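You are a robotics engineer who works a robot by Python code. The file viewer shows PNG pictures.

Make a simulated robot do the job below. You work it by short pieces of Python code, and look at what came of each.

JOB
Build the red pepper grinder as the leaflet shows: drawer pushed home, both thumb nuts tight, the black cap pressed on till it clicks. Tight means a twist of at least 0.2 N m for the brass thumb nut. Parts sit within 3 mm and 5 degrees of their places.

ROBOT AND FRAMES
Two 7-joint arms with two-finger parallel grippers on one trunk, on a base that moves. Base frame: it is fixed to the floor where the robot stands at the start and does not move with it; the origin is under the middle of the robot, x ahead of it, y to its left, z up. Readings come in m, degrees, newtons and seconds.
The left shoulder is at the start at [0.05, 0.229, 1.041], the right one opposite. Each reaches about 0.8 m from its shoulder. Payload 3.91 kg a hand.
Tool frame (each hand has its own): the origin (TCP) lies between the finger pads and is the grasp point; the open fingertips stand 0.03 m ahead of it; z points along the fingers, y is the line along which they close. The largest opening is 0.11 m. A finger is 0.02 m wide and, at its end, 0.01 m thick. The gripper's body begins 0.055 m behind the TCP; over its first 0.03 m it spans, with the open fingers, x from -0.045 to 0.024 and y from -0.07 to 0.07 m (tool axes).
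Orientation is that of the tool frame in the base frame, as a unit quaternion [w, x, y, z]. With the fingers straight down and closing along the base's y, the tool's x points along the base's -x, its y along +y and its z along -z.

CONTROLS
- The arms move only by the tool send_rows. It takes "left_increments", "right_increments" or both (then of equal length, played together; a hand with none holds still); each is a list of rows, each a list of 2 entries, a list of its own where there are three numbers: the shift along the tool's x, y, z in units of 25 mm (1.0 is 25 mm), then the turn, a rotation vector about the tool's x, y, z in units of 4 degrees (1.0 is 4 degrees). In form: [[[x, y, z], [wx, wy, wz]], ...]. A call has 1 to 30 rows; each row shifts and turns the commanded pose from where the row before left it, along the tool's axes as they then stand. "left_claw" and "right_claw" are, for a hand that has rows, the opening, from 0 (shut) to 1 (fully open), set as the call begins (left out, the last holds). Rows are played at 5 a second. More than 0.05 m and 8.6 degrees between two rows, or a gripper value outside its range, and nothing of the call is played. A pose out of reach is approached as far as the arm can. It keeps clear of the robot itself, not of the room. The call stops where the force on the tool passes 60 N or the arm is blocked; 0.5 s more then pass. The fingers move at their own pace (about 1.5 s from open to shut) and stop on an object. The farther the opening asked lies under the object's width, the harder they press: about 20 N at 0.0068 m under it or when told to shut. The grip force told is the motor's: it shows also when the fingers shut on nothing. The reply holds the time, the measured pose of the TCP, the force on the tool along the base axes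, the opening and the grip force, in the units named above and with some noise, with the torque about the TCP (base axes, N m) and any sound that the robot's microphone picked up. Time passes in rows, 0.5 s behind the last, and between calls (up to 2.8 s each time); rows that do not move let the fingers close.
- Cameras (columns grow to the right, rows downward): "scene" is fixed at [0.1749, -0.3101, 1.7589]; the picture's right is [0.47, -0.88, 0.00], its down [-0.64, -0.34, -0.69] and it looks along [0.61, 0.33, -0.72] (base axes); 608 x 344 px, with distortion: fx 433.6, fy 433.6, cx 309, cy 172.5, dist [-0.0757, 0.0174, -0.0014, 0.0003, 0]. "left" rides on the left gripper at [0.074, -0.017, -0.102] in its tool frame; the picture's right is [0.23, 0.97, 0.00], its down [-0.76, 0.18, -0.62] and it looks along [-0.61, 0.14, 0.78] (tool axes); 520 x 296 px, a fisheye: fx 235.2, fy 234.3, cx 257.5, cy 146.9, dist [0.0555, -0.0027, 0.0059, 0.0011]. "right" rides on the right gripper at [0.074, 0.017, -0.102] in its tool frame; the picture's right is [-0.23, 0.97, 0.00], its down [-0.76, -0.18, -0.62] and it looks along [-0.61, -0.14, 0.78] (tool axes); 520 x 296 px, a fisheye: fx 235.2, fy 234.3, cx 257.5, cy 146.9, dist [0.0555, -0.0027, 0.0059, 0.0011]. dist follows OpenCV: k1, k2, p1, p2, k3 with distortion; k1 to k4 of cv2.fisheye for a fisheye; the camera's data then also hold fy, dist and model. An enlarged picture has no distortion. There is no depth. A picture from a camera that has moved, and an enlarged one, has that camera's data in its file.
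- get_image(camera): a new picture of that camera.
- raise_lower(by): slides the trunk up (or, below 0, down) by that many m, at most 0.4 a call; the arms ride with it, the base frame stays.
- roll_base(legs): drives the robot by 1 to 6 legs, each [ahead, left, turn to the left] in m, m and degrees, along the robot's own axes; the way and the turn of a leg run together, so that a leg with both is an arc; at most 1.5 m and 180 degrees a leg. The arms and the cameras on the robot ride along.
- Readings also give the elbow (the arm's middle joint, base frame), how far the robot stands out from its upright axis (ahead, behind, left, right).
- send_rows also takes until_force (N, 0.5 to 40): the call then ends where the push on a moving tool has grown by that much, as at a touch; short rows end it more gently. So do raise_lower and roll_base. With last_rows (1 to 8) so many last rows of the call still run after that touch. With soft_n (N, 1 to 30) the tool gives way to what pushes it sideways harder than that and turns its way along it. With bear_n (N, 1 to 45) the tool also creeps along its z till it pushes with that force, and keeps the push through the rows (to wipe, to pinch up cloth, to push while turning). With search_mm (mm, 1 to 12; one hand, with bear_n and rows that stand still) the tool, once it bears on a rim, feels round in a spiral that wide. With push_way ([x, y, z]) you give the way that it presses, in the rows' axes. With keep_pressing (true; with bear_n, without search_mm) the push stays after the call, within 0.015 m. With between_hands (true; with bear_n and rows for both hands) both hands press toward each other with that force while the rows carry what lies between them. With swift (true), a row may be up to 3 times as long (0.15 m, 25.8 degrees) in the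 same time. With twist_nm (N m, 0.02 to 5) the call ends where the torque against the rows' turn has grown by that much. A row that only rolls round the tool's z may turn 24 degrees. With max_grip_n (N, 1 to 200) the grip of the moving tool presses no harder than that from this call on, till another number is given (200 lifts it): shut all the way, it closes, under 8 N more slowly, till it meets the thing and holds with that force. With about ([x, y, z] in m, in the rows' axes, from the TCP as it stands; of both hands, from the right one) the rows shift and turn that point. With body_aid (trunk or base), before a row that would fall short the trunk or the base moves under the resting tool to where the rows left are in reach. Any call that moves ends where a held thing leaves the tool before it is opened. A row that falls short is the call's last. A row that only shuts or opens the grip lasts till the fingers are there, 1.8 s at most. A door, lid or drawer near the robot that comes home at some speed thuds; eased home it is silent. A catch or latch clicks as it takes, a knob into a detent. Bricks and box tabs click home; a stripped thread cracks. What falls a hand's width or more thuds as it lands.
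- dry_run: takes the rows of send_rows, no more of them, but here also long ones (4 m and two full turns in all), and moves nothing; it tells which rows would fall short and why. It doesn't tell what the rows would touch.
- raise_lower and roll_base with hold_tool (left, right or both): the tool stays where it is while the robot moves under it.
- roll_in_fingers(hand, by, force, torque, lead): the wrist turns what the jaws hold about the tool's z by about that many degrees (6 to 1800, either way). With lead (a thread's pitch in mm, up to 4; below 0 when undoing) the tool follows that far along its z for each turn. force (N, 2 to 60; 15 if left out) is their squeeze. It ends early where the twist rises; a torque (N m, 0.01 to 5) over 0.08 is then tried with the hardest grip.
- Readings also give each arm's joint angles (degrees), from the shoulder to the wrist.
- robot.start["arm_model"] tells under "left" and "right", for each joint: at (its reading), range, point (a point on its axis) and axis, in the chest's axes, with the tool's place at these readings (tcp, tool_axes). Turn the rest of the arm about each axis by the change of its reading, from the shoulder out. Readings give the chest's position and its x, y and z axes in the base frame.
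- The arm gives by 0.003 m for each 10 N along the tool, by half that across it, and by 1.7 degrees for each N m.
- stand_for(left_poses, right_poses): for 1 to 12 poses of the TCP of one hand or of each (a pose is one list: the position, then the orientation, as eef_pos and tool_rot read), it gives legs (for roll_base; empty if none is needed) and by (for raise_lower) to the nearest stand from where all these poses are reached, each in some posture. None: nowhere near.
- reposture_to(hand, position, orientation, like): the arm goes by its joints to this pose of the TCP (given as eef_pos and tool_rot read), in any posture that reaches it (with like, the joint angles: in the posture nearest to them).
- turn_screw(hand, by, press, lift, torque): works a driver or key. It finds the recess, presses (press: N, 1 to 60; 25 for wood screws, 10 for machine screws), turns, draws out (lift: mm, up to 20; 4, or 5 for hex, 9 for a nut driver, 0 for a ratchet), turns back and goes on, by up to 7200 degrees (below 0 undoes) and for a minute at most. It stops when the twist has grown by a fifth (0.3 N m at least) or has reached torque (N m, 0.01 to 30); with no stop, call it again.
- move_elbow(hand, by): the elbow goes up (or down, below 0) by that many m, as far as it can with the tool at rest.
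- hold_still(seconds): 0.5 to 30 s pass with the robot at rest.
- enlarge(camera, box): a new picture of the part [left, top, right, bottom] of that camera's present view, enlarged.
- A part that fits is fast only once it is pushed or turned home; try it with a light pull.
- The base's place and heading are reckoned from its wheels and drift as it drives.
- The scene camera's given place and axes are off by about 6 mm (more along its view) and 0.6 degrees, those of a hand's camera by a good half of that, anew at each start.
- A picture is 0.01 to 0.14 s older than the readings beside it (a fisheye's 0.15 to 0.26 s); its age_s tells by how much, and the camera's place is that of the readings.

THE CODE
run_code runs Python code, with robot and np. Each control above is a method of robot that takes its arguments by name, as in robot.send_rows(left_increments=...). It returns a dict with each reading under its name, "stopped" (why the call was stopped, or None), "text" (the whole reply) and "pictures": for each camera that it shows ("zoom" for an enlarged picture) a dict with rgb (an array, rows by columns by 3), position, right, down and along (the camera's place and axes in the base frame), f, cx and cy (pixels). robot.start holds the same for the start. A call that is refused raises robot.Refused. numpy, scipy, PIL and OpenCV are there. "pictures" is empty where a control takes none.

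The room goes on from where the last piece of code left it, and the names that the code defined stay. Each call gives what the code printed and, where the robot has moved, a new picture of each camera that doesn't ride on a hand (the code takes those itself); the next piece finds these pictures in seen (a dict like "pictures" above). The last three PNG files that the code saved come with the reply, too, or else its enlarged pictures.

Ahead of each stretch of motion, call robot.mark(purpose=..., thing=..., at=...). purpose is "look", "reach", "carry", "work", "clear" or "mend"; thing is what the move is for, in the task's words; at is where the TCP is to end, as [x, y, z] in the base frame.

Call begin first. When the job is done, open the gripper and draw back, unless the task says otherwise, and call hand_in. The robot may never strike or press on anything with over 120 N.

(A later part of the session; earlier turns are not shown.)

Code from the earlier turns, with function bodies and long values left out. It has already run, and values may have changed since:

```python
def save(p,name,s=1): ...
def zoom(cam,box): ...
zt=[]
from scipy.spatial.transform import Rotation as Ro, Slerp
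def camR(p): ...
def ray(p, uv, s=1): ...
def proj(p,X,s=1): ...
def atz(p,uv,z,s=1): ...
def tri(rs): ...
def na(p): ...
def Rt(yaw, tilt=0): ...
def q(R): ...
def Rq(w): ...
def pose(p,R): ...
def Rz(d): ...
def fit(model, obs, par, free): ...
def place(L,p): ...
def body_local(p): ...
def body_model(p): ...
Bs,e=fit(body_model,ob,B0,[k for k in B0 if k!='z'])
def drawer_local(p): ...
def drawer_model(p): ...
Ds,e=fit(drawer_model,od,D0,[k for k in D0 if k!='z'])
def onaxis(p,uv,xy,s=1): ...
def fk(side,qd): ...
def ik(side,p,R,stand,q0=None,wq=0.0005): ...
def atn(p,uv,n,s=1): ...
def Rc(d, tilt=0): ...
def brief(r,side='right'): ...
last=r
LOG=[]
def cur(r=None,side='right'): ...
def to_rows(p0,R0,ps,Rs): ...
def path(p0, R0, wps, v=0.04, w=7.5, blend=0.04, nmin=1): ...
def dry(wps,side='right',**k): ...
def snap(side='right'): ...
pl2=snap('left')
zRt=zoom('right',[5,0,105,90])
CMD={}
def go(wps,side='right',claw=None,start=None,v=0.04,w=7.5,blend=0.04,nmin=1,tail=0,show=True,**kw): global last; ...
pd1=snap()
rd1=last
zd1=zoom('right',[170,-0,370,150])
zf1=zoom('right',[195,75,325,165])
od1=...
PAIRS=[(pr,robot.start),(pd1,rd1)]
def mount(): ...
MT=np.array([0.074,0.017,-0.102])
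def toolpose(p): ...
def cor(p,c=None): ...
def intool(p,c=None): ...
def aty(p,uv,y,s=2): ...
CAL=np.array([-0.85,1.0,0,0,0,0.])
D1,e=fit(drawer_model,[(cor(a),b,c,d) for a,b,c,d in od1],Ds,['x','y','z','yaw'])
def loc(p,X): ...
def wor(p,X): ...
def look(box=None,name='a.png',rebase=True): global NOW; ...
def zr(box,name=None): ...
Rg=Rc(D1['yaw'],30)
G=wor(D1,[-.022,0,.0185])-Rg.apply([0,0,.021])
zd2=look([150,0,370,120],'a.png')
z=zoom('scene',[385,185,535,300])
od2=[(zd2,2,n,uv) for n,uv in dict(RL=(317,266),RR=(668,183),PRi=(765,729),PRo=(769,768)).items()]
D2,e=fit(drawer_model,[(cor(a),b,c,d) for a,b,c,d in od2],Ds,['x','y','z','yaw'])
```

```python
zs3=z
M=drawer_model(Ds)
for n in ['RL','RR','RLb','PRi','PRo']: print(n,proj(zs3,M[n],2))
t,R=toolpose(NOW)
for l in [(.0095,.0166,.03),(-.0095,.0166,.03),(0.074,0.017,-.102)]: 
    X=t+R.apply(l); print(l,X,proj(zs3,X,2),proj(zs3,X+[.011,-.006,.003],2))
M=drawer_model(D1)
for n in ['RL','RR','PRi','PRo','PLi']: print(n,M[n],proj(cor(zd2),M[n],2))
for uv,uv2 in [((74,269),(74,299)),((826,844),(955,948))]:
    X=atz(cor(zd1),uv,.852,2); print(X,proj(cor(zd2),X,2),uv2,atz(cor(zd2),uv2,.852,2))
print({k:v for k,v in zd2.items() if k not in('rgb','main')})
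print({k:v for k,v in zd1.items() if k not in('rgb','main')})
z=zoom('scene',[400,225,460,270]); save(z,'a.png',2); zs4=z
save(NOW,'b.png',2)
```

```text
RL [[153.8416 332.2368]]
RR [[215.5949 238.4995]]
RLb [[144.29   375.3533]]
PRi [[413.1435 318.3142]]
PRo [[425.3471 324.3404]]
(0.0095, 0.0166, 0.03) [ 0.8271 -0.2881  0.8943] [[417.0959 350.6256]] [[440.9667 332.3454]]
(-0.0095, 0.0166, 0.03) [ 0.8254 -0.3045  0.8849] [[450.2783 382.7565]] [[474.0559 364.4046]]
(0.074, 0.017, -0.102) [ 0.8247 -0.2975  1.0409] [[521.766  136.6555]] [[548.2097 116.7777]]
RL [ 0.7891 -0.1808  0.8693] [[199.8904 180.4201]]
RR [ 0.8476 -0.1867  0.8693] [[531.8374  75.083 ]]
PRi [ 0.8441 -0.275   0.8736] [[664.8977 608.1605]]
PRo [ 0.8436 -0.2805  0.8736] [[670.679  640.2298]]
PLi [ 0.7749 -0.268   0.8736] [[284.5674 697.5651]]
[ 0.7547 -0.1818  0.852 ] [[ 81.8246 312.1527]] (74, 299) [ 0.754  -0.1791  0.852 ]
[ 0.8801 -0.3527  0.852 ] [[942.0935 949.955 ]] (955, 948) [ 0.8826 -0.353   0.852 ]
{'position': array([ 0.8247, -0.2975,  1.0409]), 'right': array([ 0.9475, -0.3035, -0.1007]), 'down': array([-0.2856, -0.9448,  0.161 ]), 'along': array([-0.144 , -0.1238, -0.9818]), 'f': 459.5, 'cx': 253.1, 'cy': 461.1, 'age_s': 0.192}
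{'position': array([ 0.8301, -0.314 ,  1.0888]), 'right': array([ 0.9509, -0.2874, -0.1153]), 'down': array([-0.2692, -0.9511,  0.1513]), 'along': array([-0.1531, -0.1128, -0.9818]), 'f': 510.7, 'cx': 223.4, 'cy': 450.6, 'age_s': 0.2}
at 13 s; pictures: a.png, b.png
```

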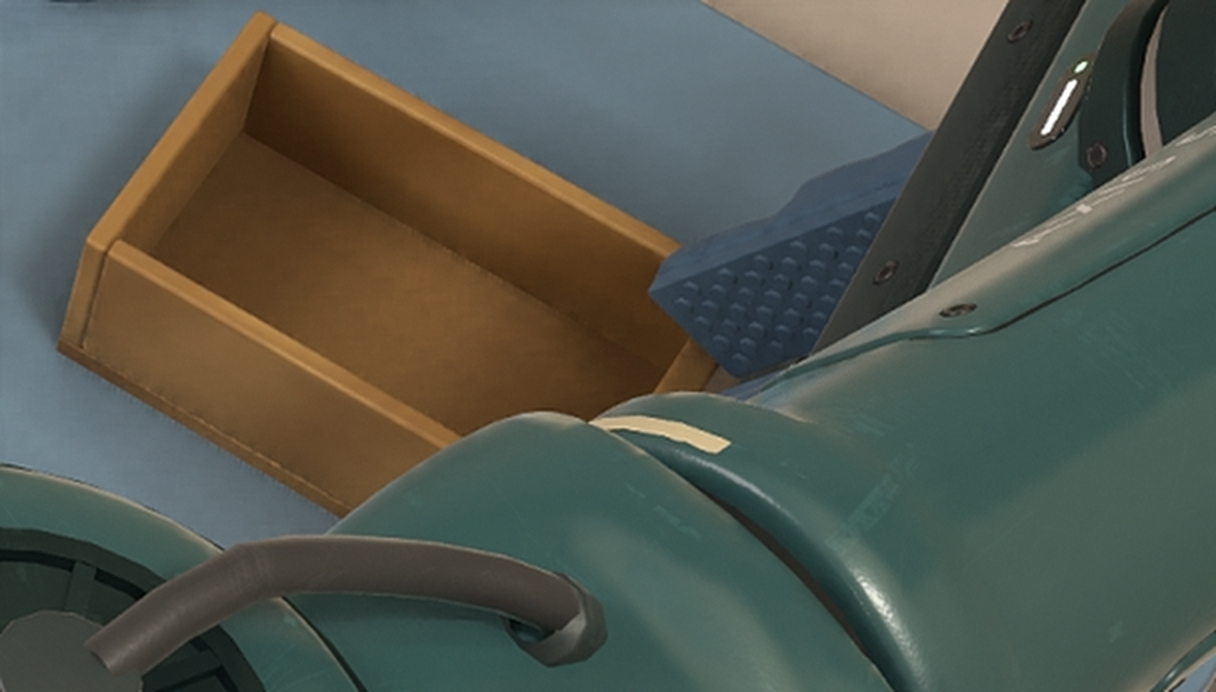

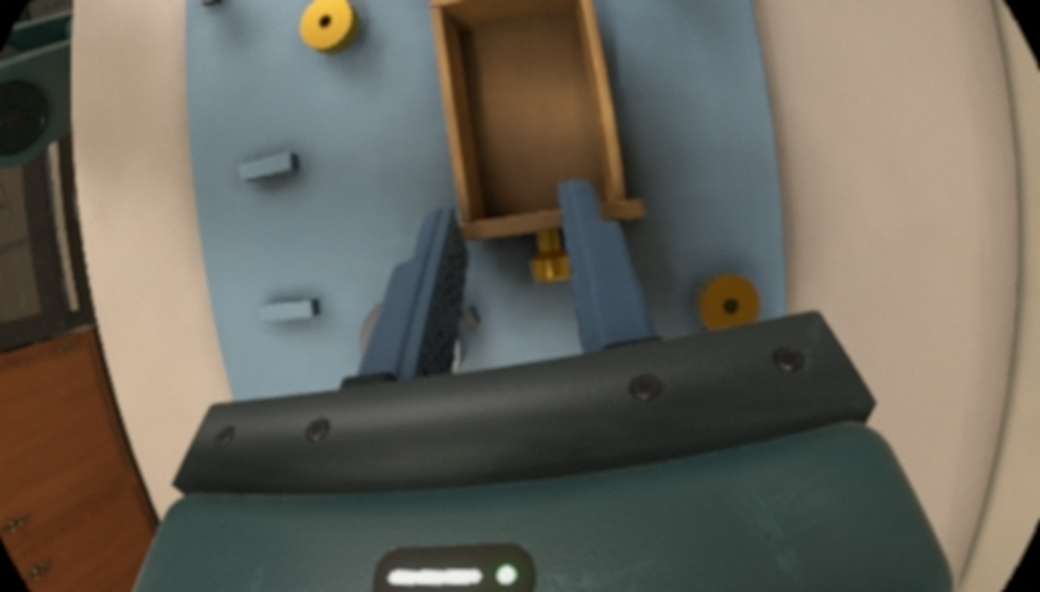

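```python
print(pl2['position'],pl2['along'],snap('left')['position'],snap('left')['along'])
t,R=CMD['right']
robot.mark(purpose='mend',thing='drawer',at=[float(v) for v in t+[0,0,.012]])
r=go([(t+[0,0,.016],R),(t+[.008,-.016,.022],Rz(-3)*R)],v=0.015,blend=0.004,tail=1)
zd4=look([150,0,370,120],'a.png')
z=zoom('scene',[380,215,470,275]); save(z,'b.png',2); zs5=z
print(snap('left')['position'],snap('left')['along'])
```

```text
[0.4344 0.4838 1.4016] [ 0.3351  0.5265 -0.7813] [0.4326 0.4852 1.4031] [ 0.3365  0.5258 -0.7812]
t 14.5 stop None pos [0.8174, -0.3218, 0.9292] F [-0.9, 0.4, 0.0] T [0.02, 0.0, -0.02] open 0.0326 grip 0.0 q [94.5, 123.9, -99.6, 49.9, -60.5, 94.3, -110.9] elb [0.5513, -0.2495, 1.1246]
    {"right joints allow a turn about the tool's z of": [310.0, -60.0]}
    off aim mm [ 1.6  3.5 -8.2] deg [-0.24  0.57  0.24]
tool [ 0.8175 -0.3223  0.928 ] vs aim mm [ 1.73  2.98 -9.42] [-0.07  0.51  0.22]
[0.4351 0.4831 1.4018] [ 0.3351  0.5245 -0.7827]
at 15 s; pictures: scene, a.png, b.png
```

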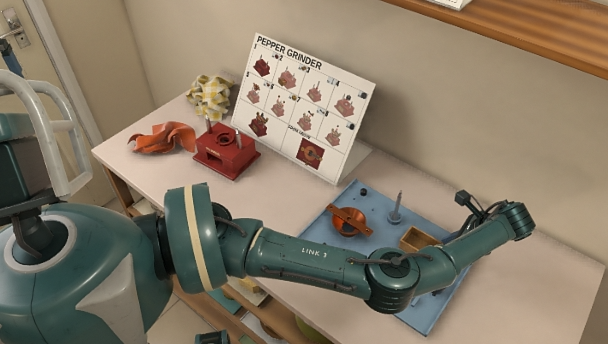

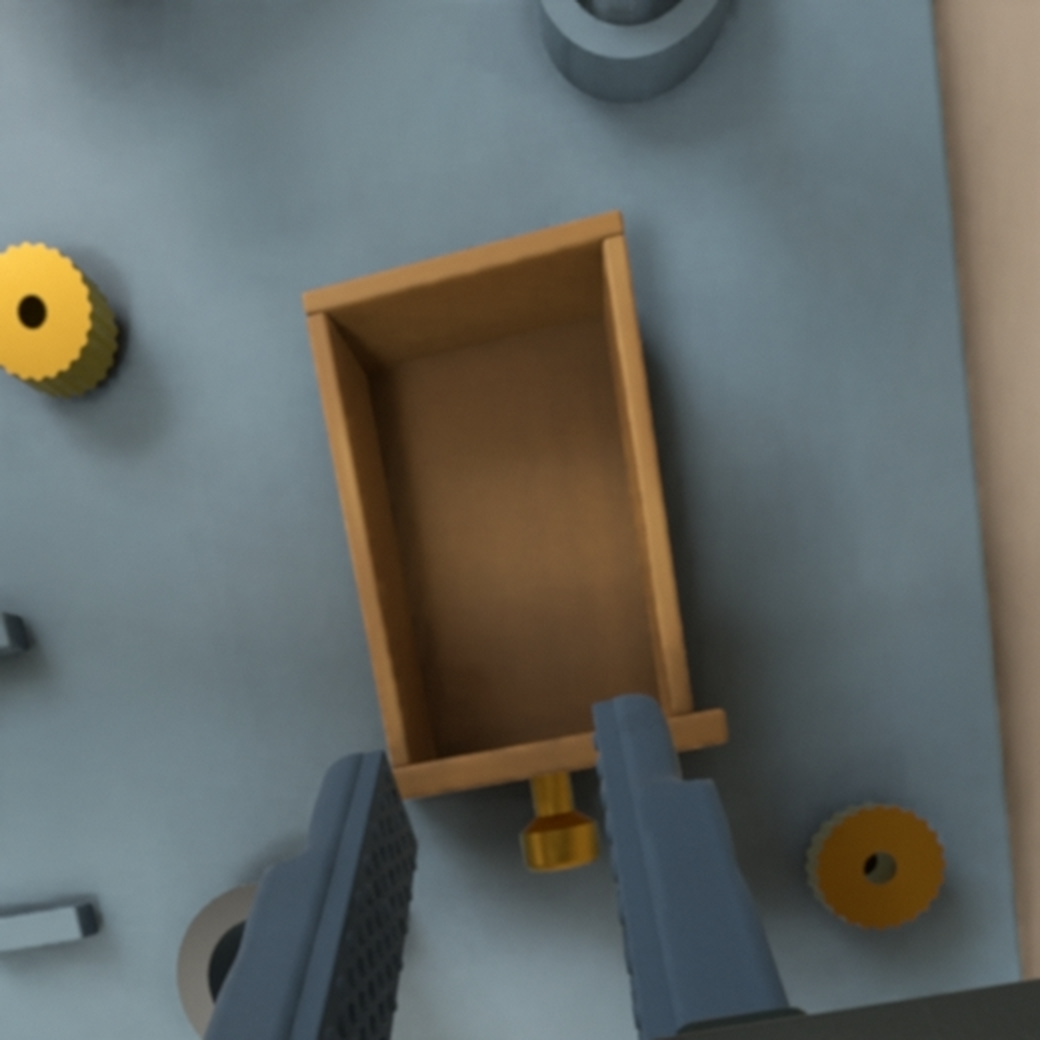

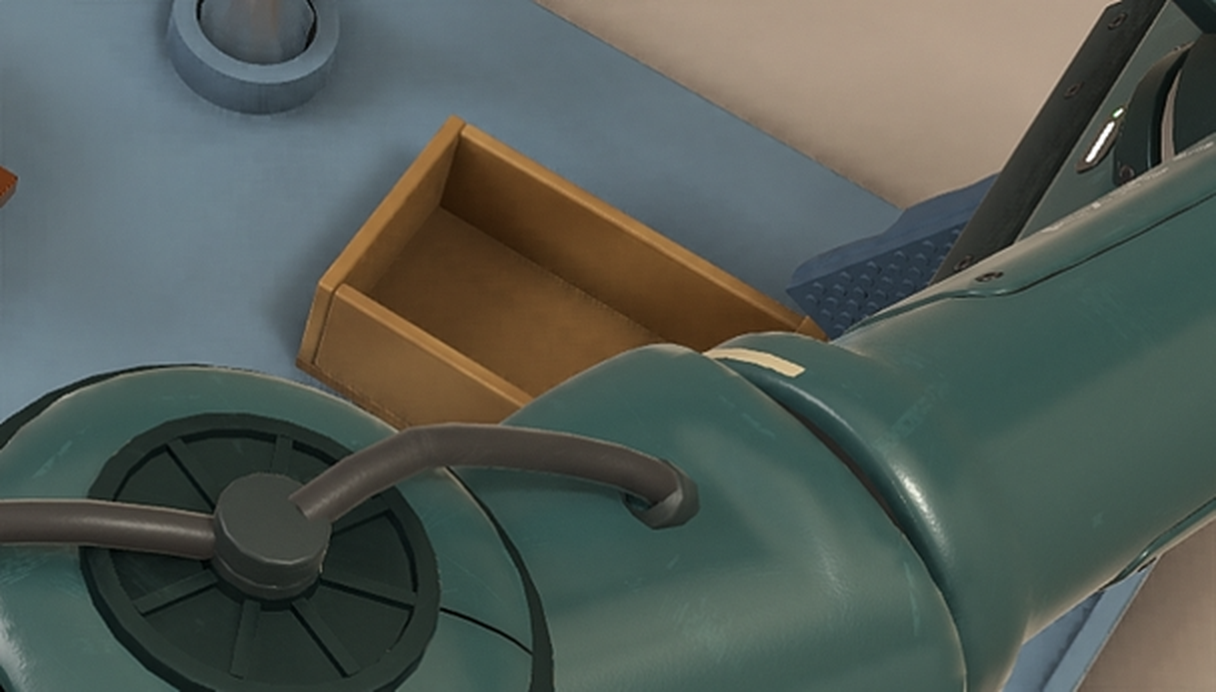

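```python
def skew(v): return np.array([[0,-v[2],v[1]],[v[2],0,-v[0]],[-v[1],v[0],0]])
RM=np.diag([.0007**2]*3+[np.radians(.15)**2]*3)
F=dict(p=None,R=None,P=None)
def f_reset(): F.update(p=None,R=None,P=None)
def f_move(p0,R0,p1,R1):
    if F['p'] is None: return
    d=F['R'].apply(R0.inv().apply(np.array(p1)-p0)); F['p']=F['p']+d; F['R']=F['R']*R0.inv()*R1
    J=np.eye(6); J[:3,3:]=-skew(d); L=np.linalg.norm(d)
    F['P']=J@F['P']@J.T+np.diag([(.00005+.001*L)**2]*3+[np.radians(.01+.15*L)**2]*3)
def f_meas(p,r):
    a,Ra=toolpose(p); b,Rb=cur(r); m=(a+b)/2; Rm=Ro.concatenate([Ra,Rb]).mean()
    if F['p'] is None: F.update(p=m,R=Rm,P=RM.copy()); return np.zeros(6)
    y=np.r_[m-F['p'],(Rm*F['R'].inv()).as_rotvec()]; K=F['P']@np.linalg.inv(F['P']+RM); d=K@y
    F['p']=F['p']+d[:3]; F['R']=Ro.from_rotvec(d[3:])*F['R']; F['P']=(np.eye(6)-K)@F['P']; return np.r_[y[:3]*1000,np.degrees(y[3:])]
f_meas(pd1,rd1); pd1['T']=(F['p'],F['R'])
f_move(*toolpose(pd1),G+[0,0,.032]+Rz(D1['yaw']).apply([-.004,0,0]),Rg)
f_move(t,R,t+[.008,-.016,.022],Rz(-3)*R)
print(f_meas(NOW,last)); NOW['T']=(F['p'],F['R']); print(F['p'])
def intool(p,c=None):
    c=CAL if c is None else c; t,R=toolpose(p); dR=Ro.from_rotvec(c[3:],degrees=True); o=dict(p)
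    o['position']=MT+c[:3]/1000
    for k in ('right','down','along'): o[k]=(dR*R.inv()).apply(p[k])
    return o
def cor(p,c=None,T=None):
    t,R=T or p.get('main',p).get('T') or toolpose(p); o=intool(p,c); o['position']=t+R.apply(o['position'])
    for k in ('right','down','along'): o[k]=R.apply(o[k])
    return o
def after(r,broke,free=True,show=True):
    global last,NOW
    last=r; LOG.append(r); NOW=snap(); PAIRS.append((NOW,r))
    if broke: f_reset()
    loaded=np.linalg.norm(r['right_contact_force'])>3.5
    if F['p'] is None or not loaded: y=f_meas(NOW,r); NOW['T']=(F['p'],F['R'])
    else:
        a,Ra=toolpose(NOW); b,Rb=cur(r); NOW['T']=((a+b)/2,Ro.concatenate([Ra,Rb]).mean()); y=np.r_[(NOW['T'][0]-F['p'])*1000,(NOW['T'][1]*F['R'].inv()).as_rotvec(degrees=True)]
    if show: brief(r); print('    est',F['p'],'innov',y.round(2))
    return r
def go(wps,claw=None,v=0.04,w=7.5,blend=0.04,nmin=1,tail=0,show=True,**kw):
    p0,R0=F['p'],F['R']
    rows=path(p0,R0,wps,v,w,blend,nmin)+[[[0,0,0],[0,0,0]]]*tail
    if claw is not None: kw['right_claw']=claw
    for i in range(0,len(rows),30):
        r=robot.send_rows(right_increments=rows[i:i+30],**kw)
        if r['stopped']: break
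    f_move(p0,R0,*wps[-1])
    return after(r,bool(r['stopped']) or 'bear_n' in kw or 'soft_n' in kw,show=show)
def still(n=1,claw=None,**kw):
    if claw is not None: kw['right_claw']=claw
    r=robot.send_rows(right_increments=[[[0,0,0],[0,0,0]]]*n,**kw)
    return after(r,bool(r['stopped']) or 'bear_n' in kw or 'soft_n' in kw)
def dry(wps,**k):
    rows=path(F['p'],F['R'],wps,**k); print(len(rows),'rows:',robot.dry_run(right_increments=rows[:30])['text'])
def mark(purpose,thing,at): robot.mark(purpose=purpose,thing=thing,at=[float(v) for v in at])
def C(obs): return [(cor(a),b,c,d) for a,b,c,d in obs]
od4=[(zd4,2,n,uv) for n,uv in dict(RL=(302,293),RR=(621,209),PRi=(724,707),PRo=(729,744),PLo=(402,800),PLi=(392,769)).items()]
D4,e=fit(drawer_model,C(od4[:4]),Ds,['x','y','z','yaw']); print(e.T)
for n,uv,uv2 in [('nutA',(32,311),(402,648)),('nutB',(879,868),(121,691))]: print(n,tri([ray(cor(zd4),uv,2),ray(cor(zRt),uv2,2)]))
a=[atz(zt[1],uv,.853,2) for uv in [(138,469),(1072,352)]]; print('nut dist scene',np.linalg.norm(a[0]-a[1]))
for z_ in (.85,.855,.86):
    print(z_,[np.linalg.norm(atz(cor(p),u,z_,2)-atz(cor(p),v,z_,2)).round(4) for p,u,v in [(zd4,(32,311),(879,868)),(zd1,(74,269),(826,844)),(zd2,(74,299),(955,948))]])
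```

```text
[ 2.6907  2.2227 -0.177  -0.3842 -0.0638 -0.2622]
[ 0.8161 -0.3232  0.9287]
{'x': 0.8246, 'y': -0.3041, 'z': 0.8411, 'yaw': 79.5786, 'l': 0.0883, 'w': 0.0294, 'h': 0.0323, 'pw': 0.0348, 'ph': 0.0366, 'pt': 0.0055, 'kl': 0.0246, 'kz': 0.0198} rms px 1.84
[[-0.0019 -0.5798  0.7495 -0.1406]
 [-0.803   0.5645  3.6484 -3.454 ]]
nutA (array([ 0.7559, -0.1831,  0.8572]), [0.6, 0.6])
nutB (array([ 0.8821, -0.352 ,  0.8535]), [0.5, 0.5])
nut dist scene 0.2121390666491302
0.85 [np.float64(0.2174), np.float64(0.2148), np.float64(0.2186)]
0.855 [np.float64(0.2121), np.float64(0.2103), np.float64(0.2129)]
0.86 [np.float64(0.2067), np.float64(0.2059), np.float64(0.2071)]
at 15 s; pictures: none, as the robot has not moved
```

```python
Dx,e=fit(drawer_model,[(zs5,2,n,uv) for n,uv in dict(RL=(317,284),RR=(454,114),RLb=(296,364),PRi=(806,315)).items()],Ds,['x','y','yaw'])
Rg=Rc(D4['yaw'],30); G=wor(D4,[-.0225,0,.0195])-Rg.apply([0,0,.021]); print(G)
mark('reach','drawer',G)
r=go([(G+[0,0,.032]+Rz(D4['yaw']).apply([-.002,0,0]),Rg),(G,Rg)],v=0.012,blend=0.005,until_force=4)
zd5=zr([150,0,370,120],'a.png')
```

```text
{'x': 0.8304, 'y': -0.3094, 'z': 0.84, 'yaw': 76.5352, 'l': 0.0883, 'w': 0.0294, 'h': 0.0323, 'pw': 0.0348, 'ph': 0.0366, 'pt': 0.0055, 'kl': 0.0246, 'kz': 0.0198} rms px 7.05
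[ 0.8186 -0.3366  0.8788]
t 17.3 stop None pos [0.8185, -0.3377, 0.881] F [-0.2, -0.2, 0.7] T [0.0, 0.01, -0.01] open 0.0326 grip 0.1 q [102.9, 120.6, -110.7, 40.0, -60.2, 91.9, -116.9] elb [0.5697, -0.2464, 1.101]
    {"right joints allow a turn about the tool's z of": [300.0, -50.0]}
    est [ 0.8185 -0.3371  0.8793] innov [-0.38 -1.07  1.59 -0.43 -0.14 -0.16]
at 17 s; pictures: scene, a.png
```

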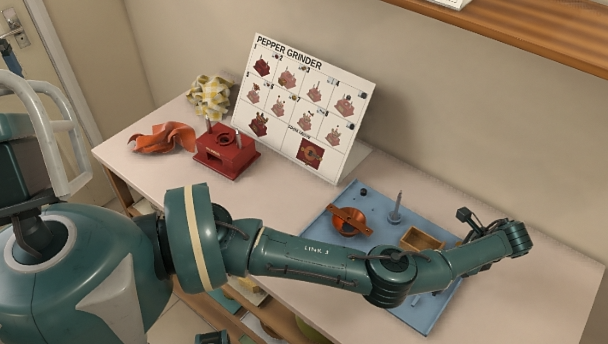

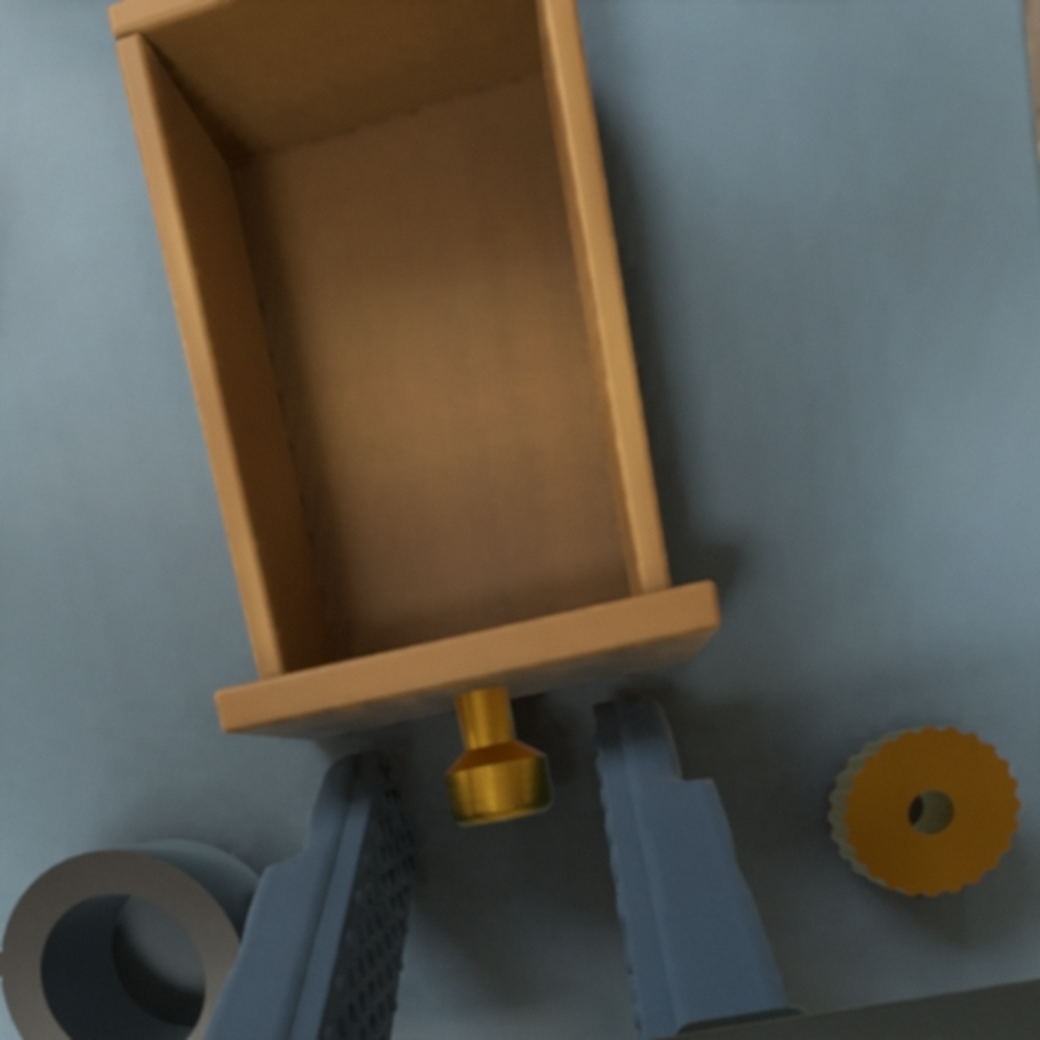

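```python
def tl(X,T=None):
    t,R=T or NOW['T']; return R.inv().apply(np.array(X)-t)
zd6=zr([130,0,390,60],'a.png')
od5=[(zd5,2,n,uv) for n,uv in dict(RL=(109,6),PRi=(714,578),PRo=(722,625),PLo=(223,733),PLi=(214,692)).items()]
D5,e=fit(drawer_model,C(od5),Ds,['x','y','z','yaw']); print(e.T)
print('knob in tool',tl(wor(D5,[-.021,0,.019]))*1000)
print('nutB',atz(cor(zd5),(931,812),.855,2),'ring',atz(cor(zd5),(122,961),.867,2))
```

```text
{'x': 0.8253, 'y': -0.3036, 'z': 0.8408, 'yaw': 79.1496, 'l': 0.0883, 'w': 0.0294, 'h': 0.0323, 'pw': 0.0348, 'ph': 0.0366, 'pt': 0.0055, 'kl': 0.0246, 'kz': 0.0198} rms px 1.26
[[-1.2935  0.6419 -0.6293  0.7609  0.6141]
 [-0.1932  2.7816 -1.3311 -1.6741  0.2943]]
knob in tool [ 1.6952  0.4064 23.5362]
nutB [ 0.8817 -0.3521  0.855 ] ring [ 0.7551 -0.3268  0.867 ]
at 17 s; pictures: a.png
```

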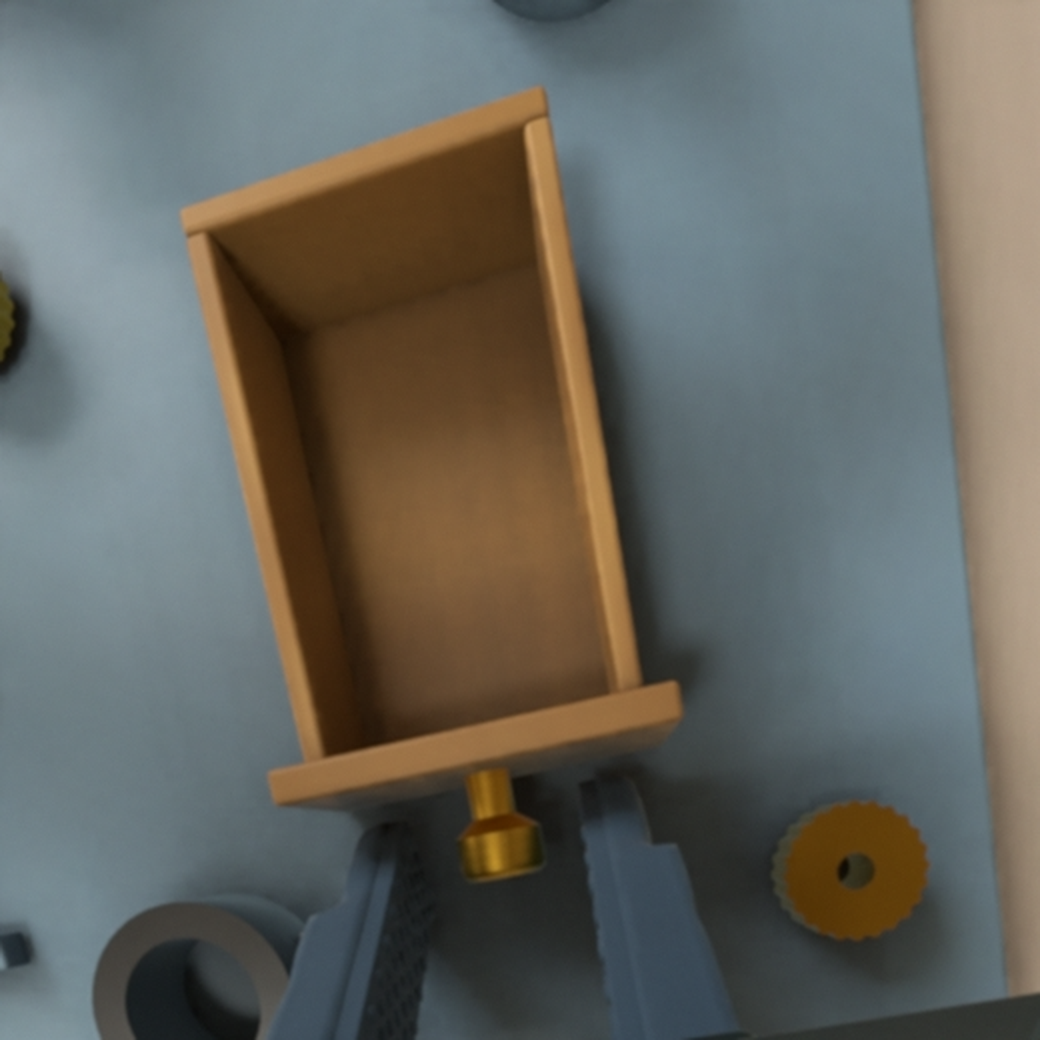

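```python
Tg=NOW['T']
r=still(1,claw=0.0)
zd7=zr([130,0,390,60],'a.png')
mark('carry','drawer',[0.715,0.365,0.885])
r=go([(F['p']+[0,0,.05],F['R']),(F['p']+[-.01,.015,.12],F['R'])],v=0.025,blend=.02)
zd8=zr([130,0,390,60],'b.png')
```

```text
t 18.1 stop None pos [0.8185, -0.3379, 0.881] F [0.4, -0.3, 0.4] T [-0.06, -0.01, -0.02] open 0.0144 grip 20.2 q [103.3, 120.1, -111.1, 38.9, -59.9, 92.5, -117.2] elb [0.576, -0.2456, 1.1009]
    {'left_mean force': [-0.05, 0.02, -0.15], 'right_mean force': [0.05, -0.01, 0.12], "right joints allow a turn about the tool's z of": [300.0, -50.0]}
    est [ 0.8185 -0.3371  0.8797] innov [-0.1  -0.17  1.33  0.2   0.23 -0.08]
t 20.0 stop None pos [0.812, -0.3218, 1.002] F [-0.5, 0.1, -1.0] T [0.01, 0.02, 0.01] open 0.0144 grip 19.3 q [84.6, 125.9, -85.5, 52.1, -58.7, 101.0, -105.1] elb [0.5395, -0.2533, 1.1529]
    {"right joints allow a turn about the tool's z of": [320.0, -70.0]}
    est [ 0.8093 -0.3223  1.0003] innov [ 3.21 -0.52  2.72  0.15  0.13 -0.13]
at 20 s; pictures: scene, a.png, b.png
```

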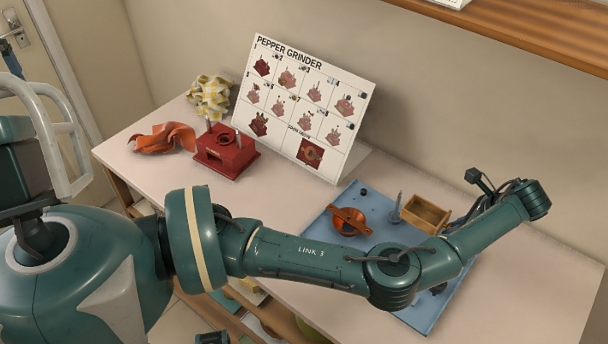

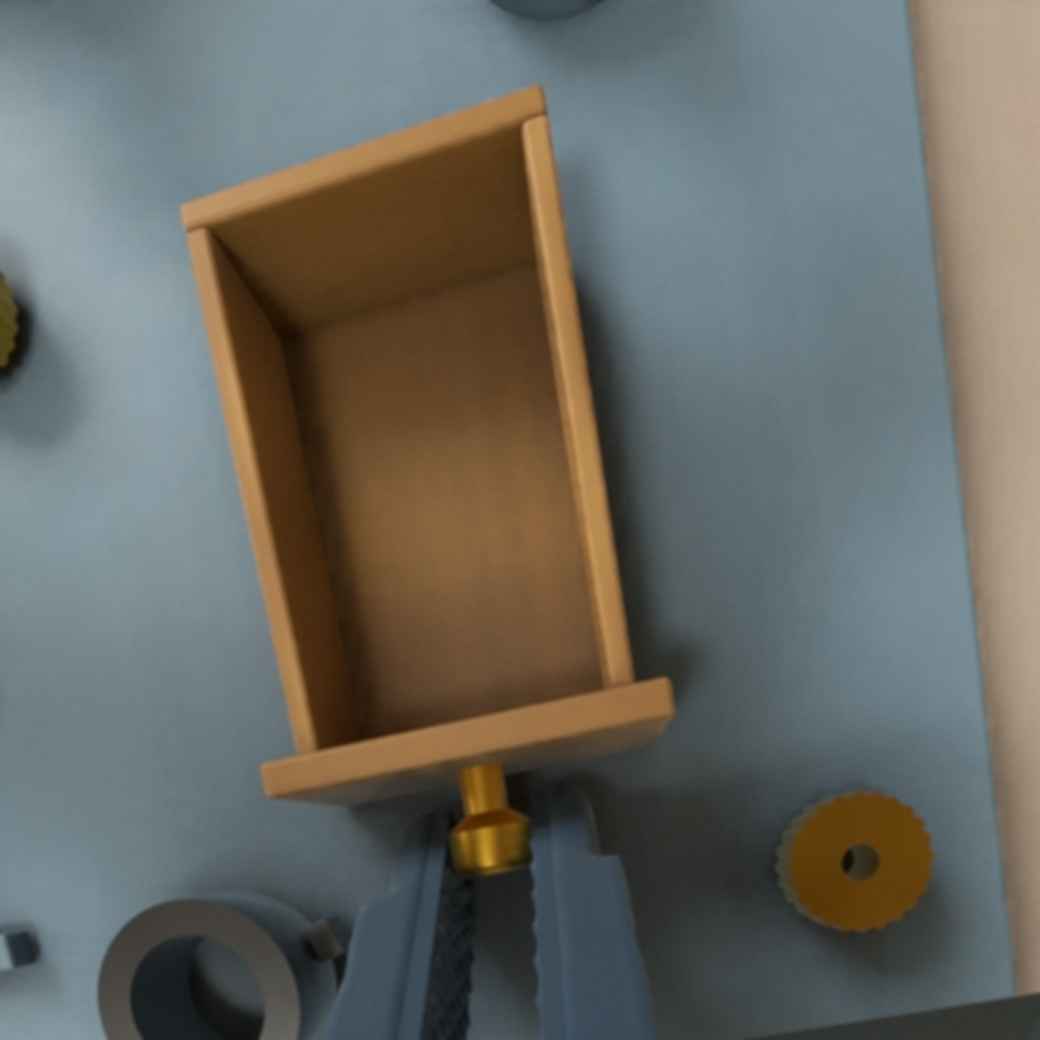

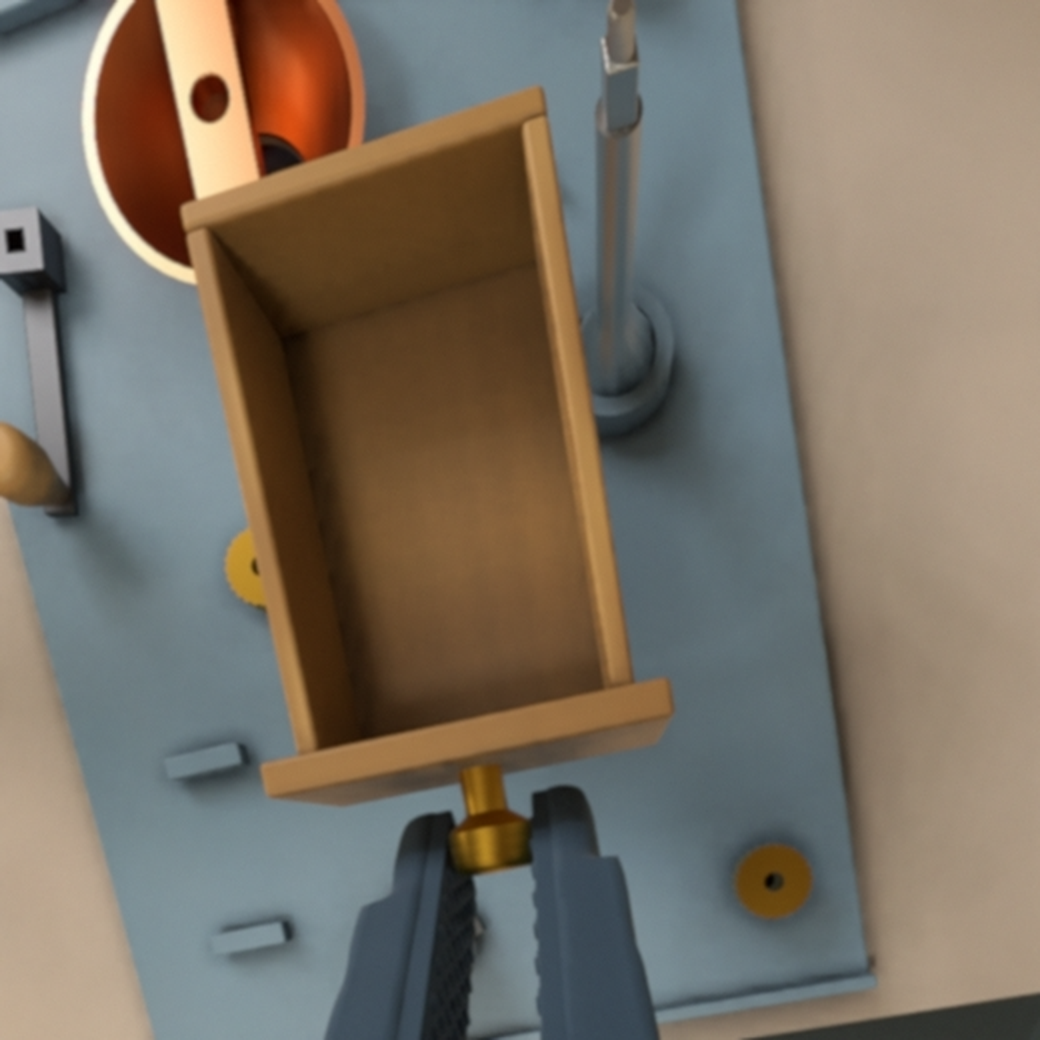

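```python
od7=[(cor(zd7),2,n,uv) for n,uv in dict(RL=(180,205),RR=(541,84),PRi=(670,676),PRo=(676,714),PLo=(266,798),PLi=(260,763)).items()]
D7,e=fit(drawer_model,od7,Ds,['x','y','z','yaw','pt','l']); print(e.T)
Tg=zd7['main']['T']; Dt=tl([D7['x'],D7['y'],D7['z']],Tg); DR=Tg[1].inv()*Rz(D7['yaw'])
def tool_for(X,RX,ot,oR):
    R=RX*oR.inv(); return np.array(X)-R.apply(ot),R
B=dict(Bs,x=.892,y=.347,z=.90,yaw=-5.5)
def f_move(p0,R0,p1,R1):
    if F['p'] is None: return
    d=F['R'].apply(R0.inv().apply(np.array(p1)-p0)); F['p']=F['p']+d; F['R']=F['R']*R0.inv()*R1
    J=np.eye(6); J[:3,3:]=-skew(d); L=np.linalg.norm(d)
    F['P']=J@F['P']@J.T+np.diag([(.0001+.005*L)**2]*3+[np.radians(.02+.4*L)**2]*3)
pre=tool_for(wor(B,[-.170,0,-.0588+.018]),Rz(B['yaw']),Dt,DR); print(pre[0])
W=[([.83,-.08,1.02],Rc(65,30)),([.80,.13,1.0],Rc(45,30)),([.72,.30,.975],Rc(15,30)),(pre[0]+[0,-.005,.04],pre[1]),pre]
def trace(wps,**k):
    p,R=F['p'],F['R']; out=[]
    for s,w in path(p,R,wps,**k):
        p=p+R.apply(np.array(s)*.025); R=R*Ro.from_rotvec(np.array(w)*4,degrees=True); out.append((p,R))
    return out
for p,R in trace(W): print(p,[loc(B,p+R.apply(Dt+DR.apply([.088,s*.03,0]))).round(3) for s in (1,-1)])
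dry(W)
```

```text
{'x': 0.8244, 'y': -0.302, 'z': 0.8411, 'yaw': 78.477, 'l': 0.0874, 'w': 0.0294, 'h': 0.0323, 'pw': 0.0348, 'ph': 0.0366, 'pt': 0.0059, 'kl': 0.0246, 'kz': 0.0198} rms px 0.72
[[-1.3453  0.5576  0.1369 -0.281   1.3661 -0.402 ]
 [-0.9387  1.0392 -0.0846 -0.0594 -0.1959  0.1609]]
[0.6872 0.3655 0.8978]
[ 0.8104 -0.3092  1.0014] [array([-0.035, -0.535,  0.063]), array([ 0.025, -0.542,  0.063])]
[ 0.8127 -0.283   1.0035] [array([-0.031, -0.508,  0.065]), array([ 0.028, -0.517,  0.065])]
[ 0.816  -0.2437  1.0067] [array([-0.027, -0.468,  0.068]), array([ 0.032, -0.479,  0.068])]
[ 0.8194 -0.2045  1.0099] [array([-0.022, -0.428,  0.071]), array([ 0.037, -0.442,  0.071])]
[ 0.8227 -0.1652  1.0131] [array([-0.017, -0.389,  0.075]), array([ 0.041, -0.405,  0.075])]
[ 0.8261 -0.126   1.0163] [array([-0.012, -0.35 ,  0.078]), array([ 0.045, -0.368,  0.078])]
[ 0.8276 -0.0867  1.018 ] [array([-0.009, -0.311,  0.08 ]), array([ 0.047, -0.332,  0.08 ])]
[ 0.8252 -0.0477  1.0168] [array([-0.008, -0.273,  0.078]), array([ 0.047, -0.297,  0.078])]
[ 0.8198 -0.0087  1.0132] [array([-0.009, -0.237,  0.075]), array([ 0.045, -0.264,  0.075])]
[0.8142 0.0303 1.0095] [array([-0.01 , -0.201,  0.071]), array([ 0.041, -0.232,  0.071])]
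[0.8087 0.0692 1.0058] [array([-0.011, -0.165,  0.067]), array([ 0.038, -0.199,  0.067])]
[0.8023 0.1079 1.002 ] [array([-0.014, -0.13 ,  0.064]), array([ 0.033, -0.168,  0.064])]
[0.7915 0.1453 0.9975] [array([-0.019, -0.099,  0.059]), array([ 0.025, -0.14 ,  0.059])]
[0.776  0.1811 0.9925] [array([-0.026, -0.072,  0.054]), array([ 0.013, -0.118,  0.054])]
[0.7593 0.2165 0.9873] [array([-0.035, -0.047,  0.049]), array([-0.001, -0.097,  0.049])]
[0.7426 0.252  0.9821] [array([-0.045, -0.023,  0.044]), array([-0.017, -0.076,  0.044])]
[0.7265 0.2858 0.9756] [array([-0.055, -0.002,  0.037]), array([-0.033, -0.058,  0.037])]
[0.7122 0.3142 0.9654] [array([-0.064,  0.012,  0.027]), array([-0.049, -0.046,  0.027])]
[0.6995 0.3379 0.9516] [array([-0.072,  0.019,  0.013]), array([-0.064, -0.04 ,  0.013])]
[0.6906 0.3557 0.9303] [array([-0.078,  0.021, -0.008]), array([-0.078, -0.039, -0.008])]
[0.6872 0.3639 0.9109] [array([-0.082,  0.028, -0.028]), array([-0.082, -0.032, -0.028])]
[0.6872 0.3655 0.8978] [array([-0.082,  0.03 , -0.041]), array([-0.082, -0.03 , -0.041])]
22 rows: every row is in reach
at 20 s; pictures: scene
```

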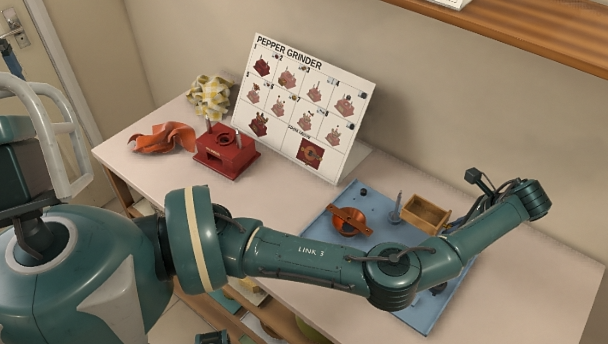

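```python
W=[([.81,-.10,1.03],Rc(72,30)),([.775,.13,1.01],Rc(50,30)),([.70,.30,.975],Rc(20,30)),(pre[0]+[0,-.005,.04],pre[1]),pre]
rows=path(F['p'],F['R'],W); txt=robot.dry_run(right_increments=rows)['text']; print(txt)
if txt.startswith('every'):
    r=go(W,tail=1)
    ze1=zr([130,0,390,20],'a.png'); save(NOW,'b.png',2)
    zL=zoom('left',[50,0,150,85]); save(zL,'c.png',2)
```

```text
right hand would fall short: row 14, 15, 16, 17, 18, 19, 20, 21, 22 (row 14: joint 4 at its end (1 is at the shoulder); short by 0.021 m and 3.0 degrees; another posture of the arm reaches the last pose; with body_aid the robot looks for a place from which the rows are in reach)
at 20 s; pictures: scene
```

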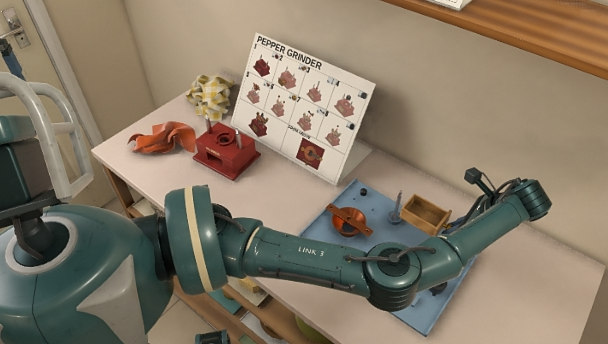

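```python
def ok(W,**k):
    rows=path(F['p'],F['R'],W,**k); txt=robot.dry_run(right_increments=rows[:30])['text']; print(len(rows),txt); return txt.startswith('every')
for W in ([([.815,-.25,1.025],Rc(80,30)),([.83,-.08,1.03],Rc(65,30)),([.80,.13,1.03],Rc(48,30)),([.715,.30,1.01],Rc(18,30)),(pre[0]+[0,-.005,.05],pre[1]),pre],
          [([.815,-.25,1.02],Rc(80,30)),([.83,-.08,1.02],Rc(68,30)),([.795,.13,1.0],Rc(55,30)),([.712,.30,.98],Rc(25,30)),(pre[0]+[0,-.005,.04],pre[1]),pre]):
    if ok(W):
        r=go(W,tail=1)
        ze1=zr([130,0,390,20],'a.png'); save(NOW,'b.png',2)
        zL=zoom('left',[50,0,150,85]); save(zL,'c.png',2); break
```

```text
23 every row is in reach
t 25.1 stop None pos [0.6843, 0.3649, 0.8967] F [0.4, 0.0, -1.4] T [0.0, -0.01, 0.0] open 0.0144 grip 20.3 q [84.9, 31.3, -100.0, 117.3, -120.4, 102.6, 135.1] elb [0.7719, 0.141, 1.1123]
    {"right joints allow a turn about the tool's z of": [40.0, -320.0]}
    est [0.6844 0.3646 0.8959] innov [-2.93 -0.97 -2.   -0.22  0.01  0.38]
at 25 s; pictures: scene, a.png, b.png, c.png
```

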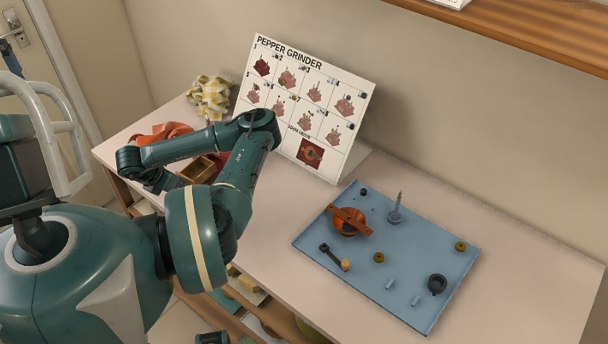

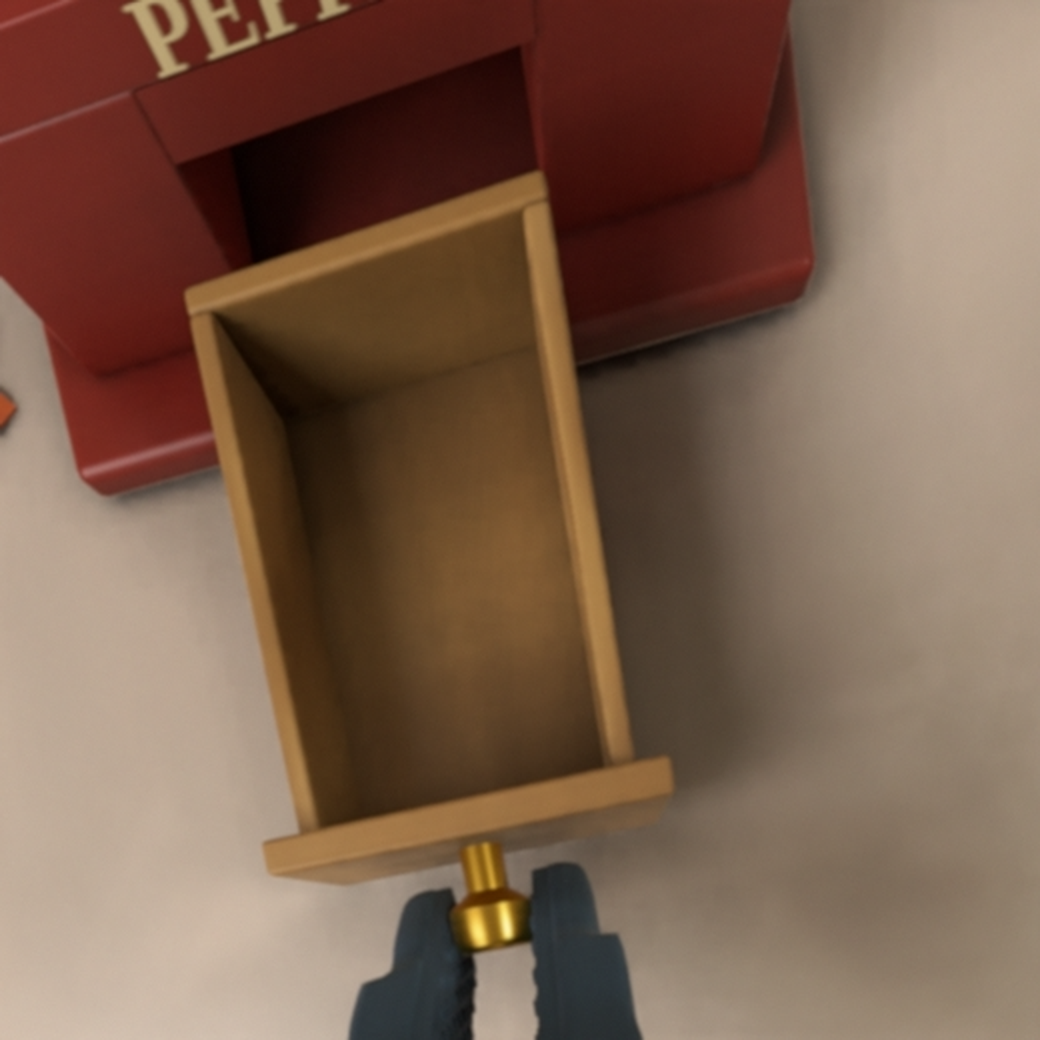

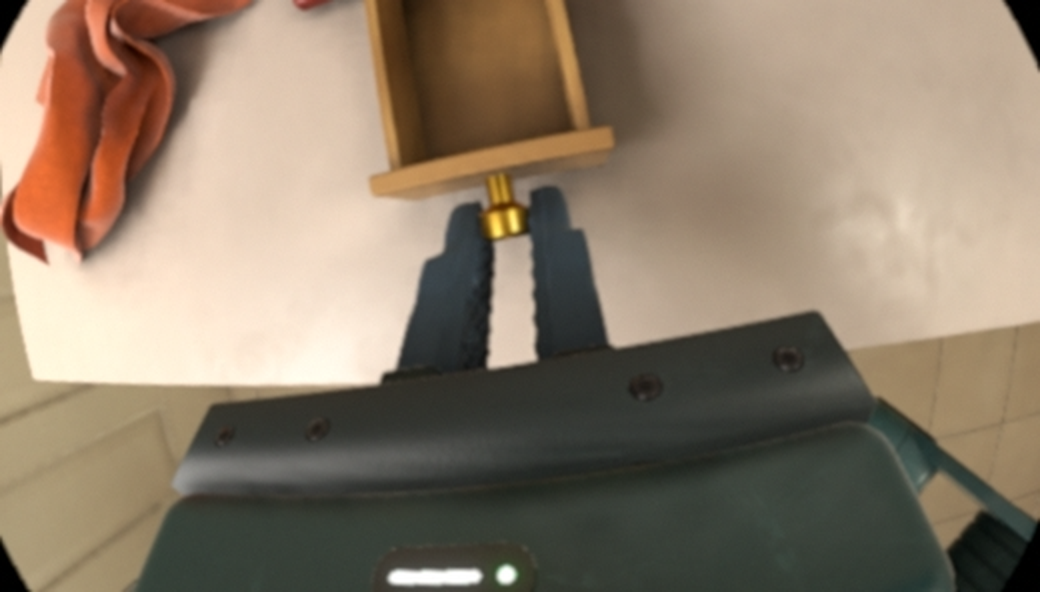

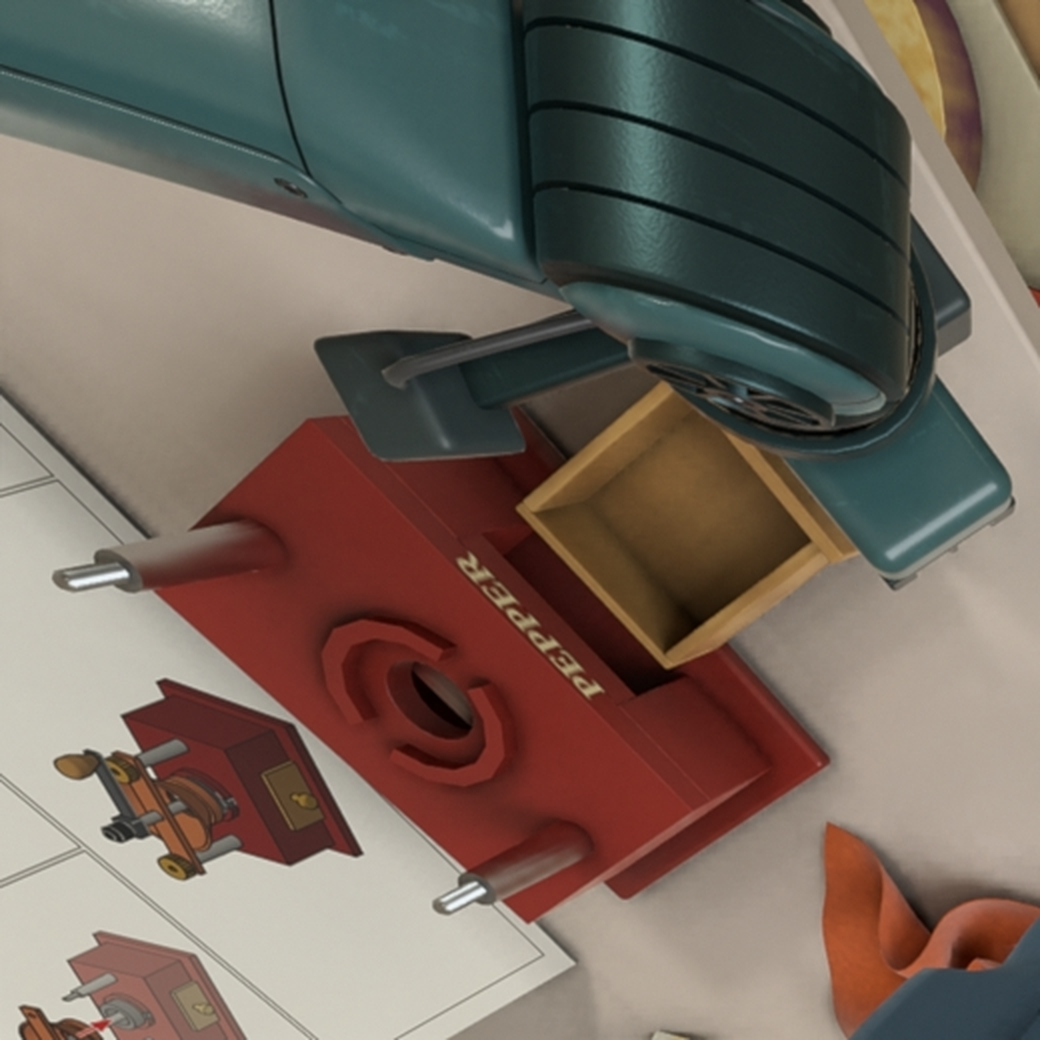

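```python
ze2=zr([70,0,430,12],'a.png')
try: ze3=zr([110,-190,370,10],'b.png')
except robot.Refused as ex: print(ex)
zs6=zoom('scene',[170,135,240,195]); save(zs6,'c.png',2)
```

```text
-190 is not a number from 0 to 296
at 25 s; pictures: a.png, c.png
```

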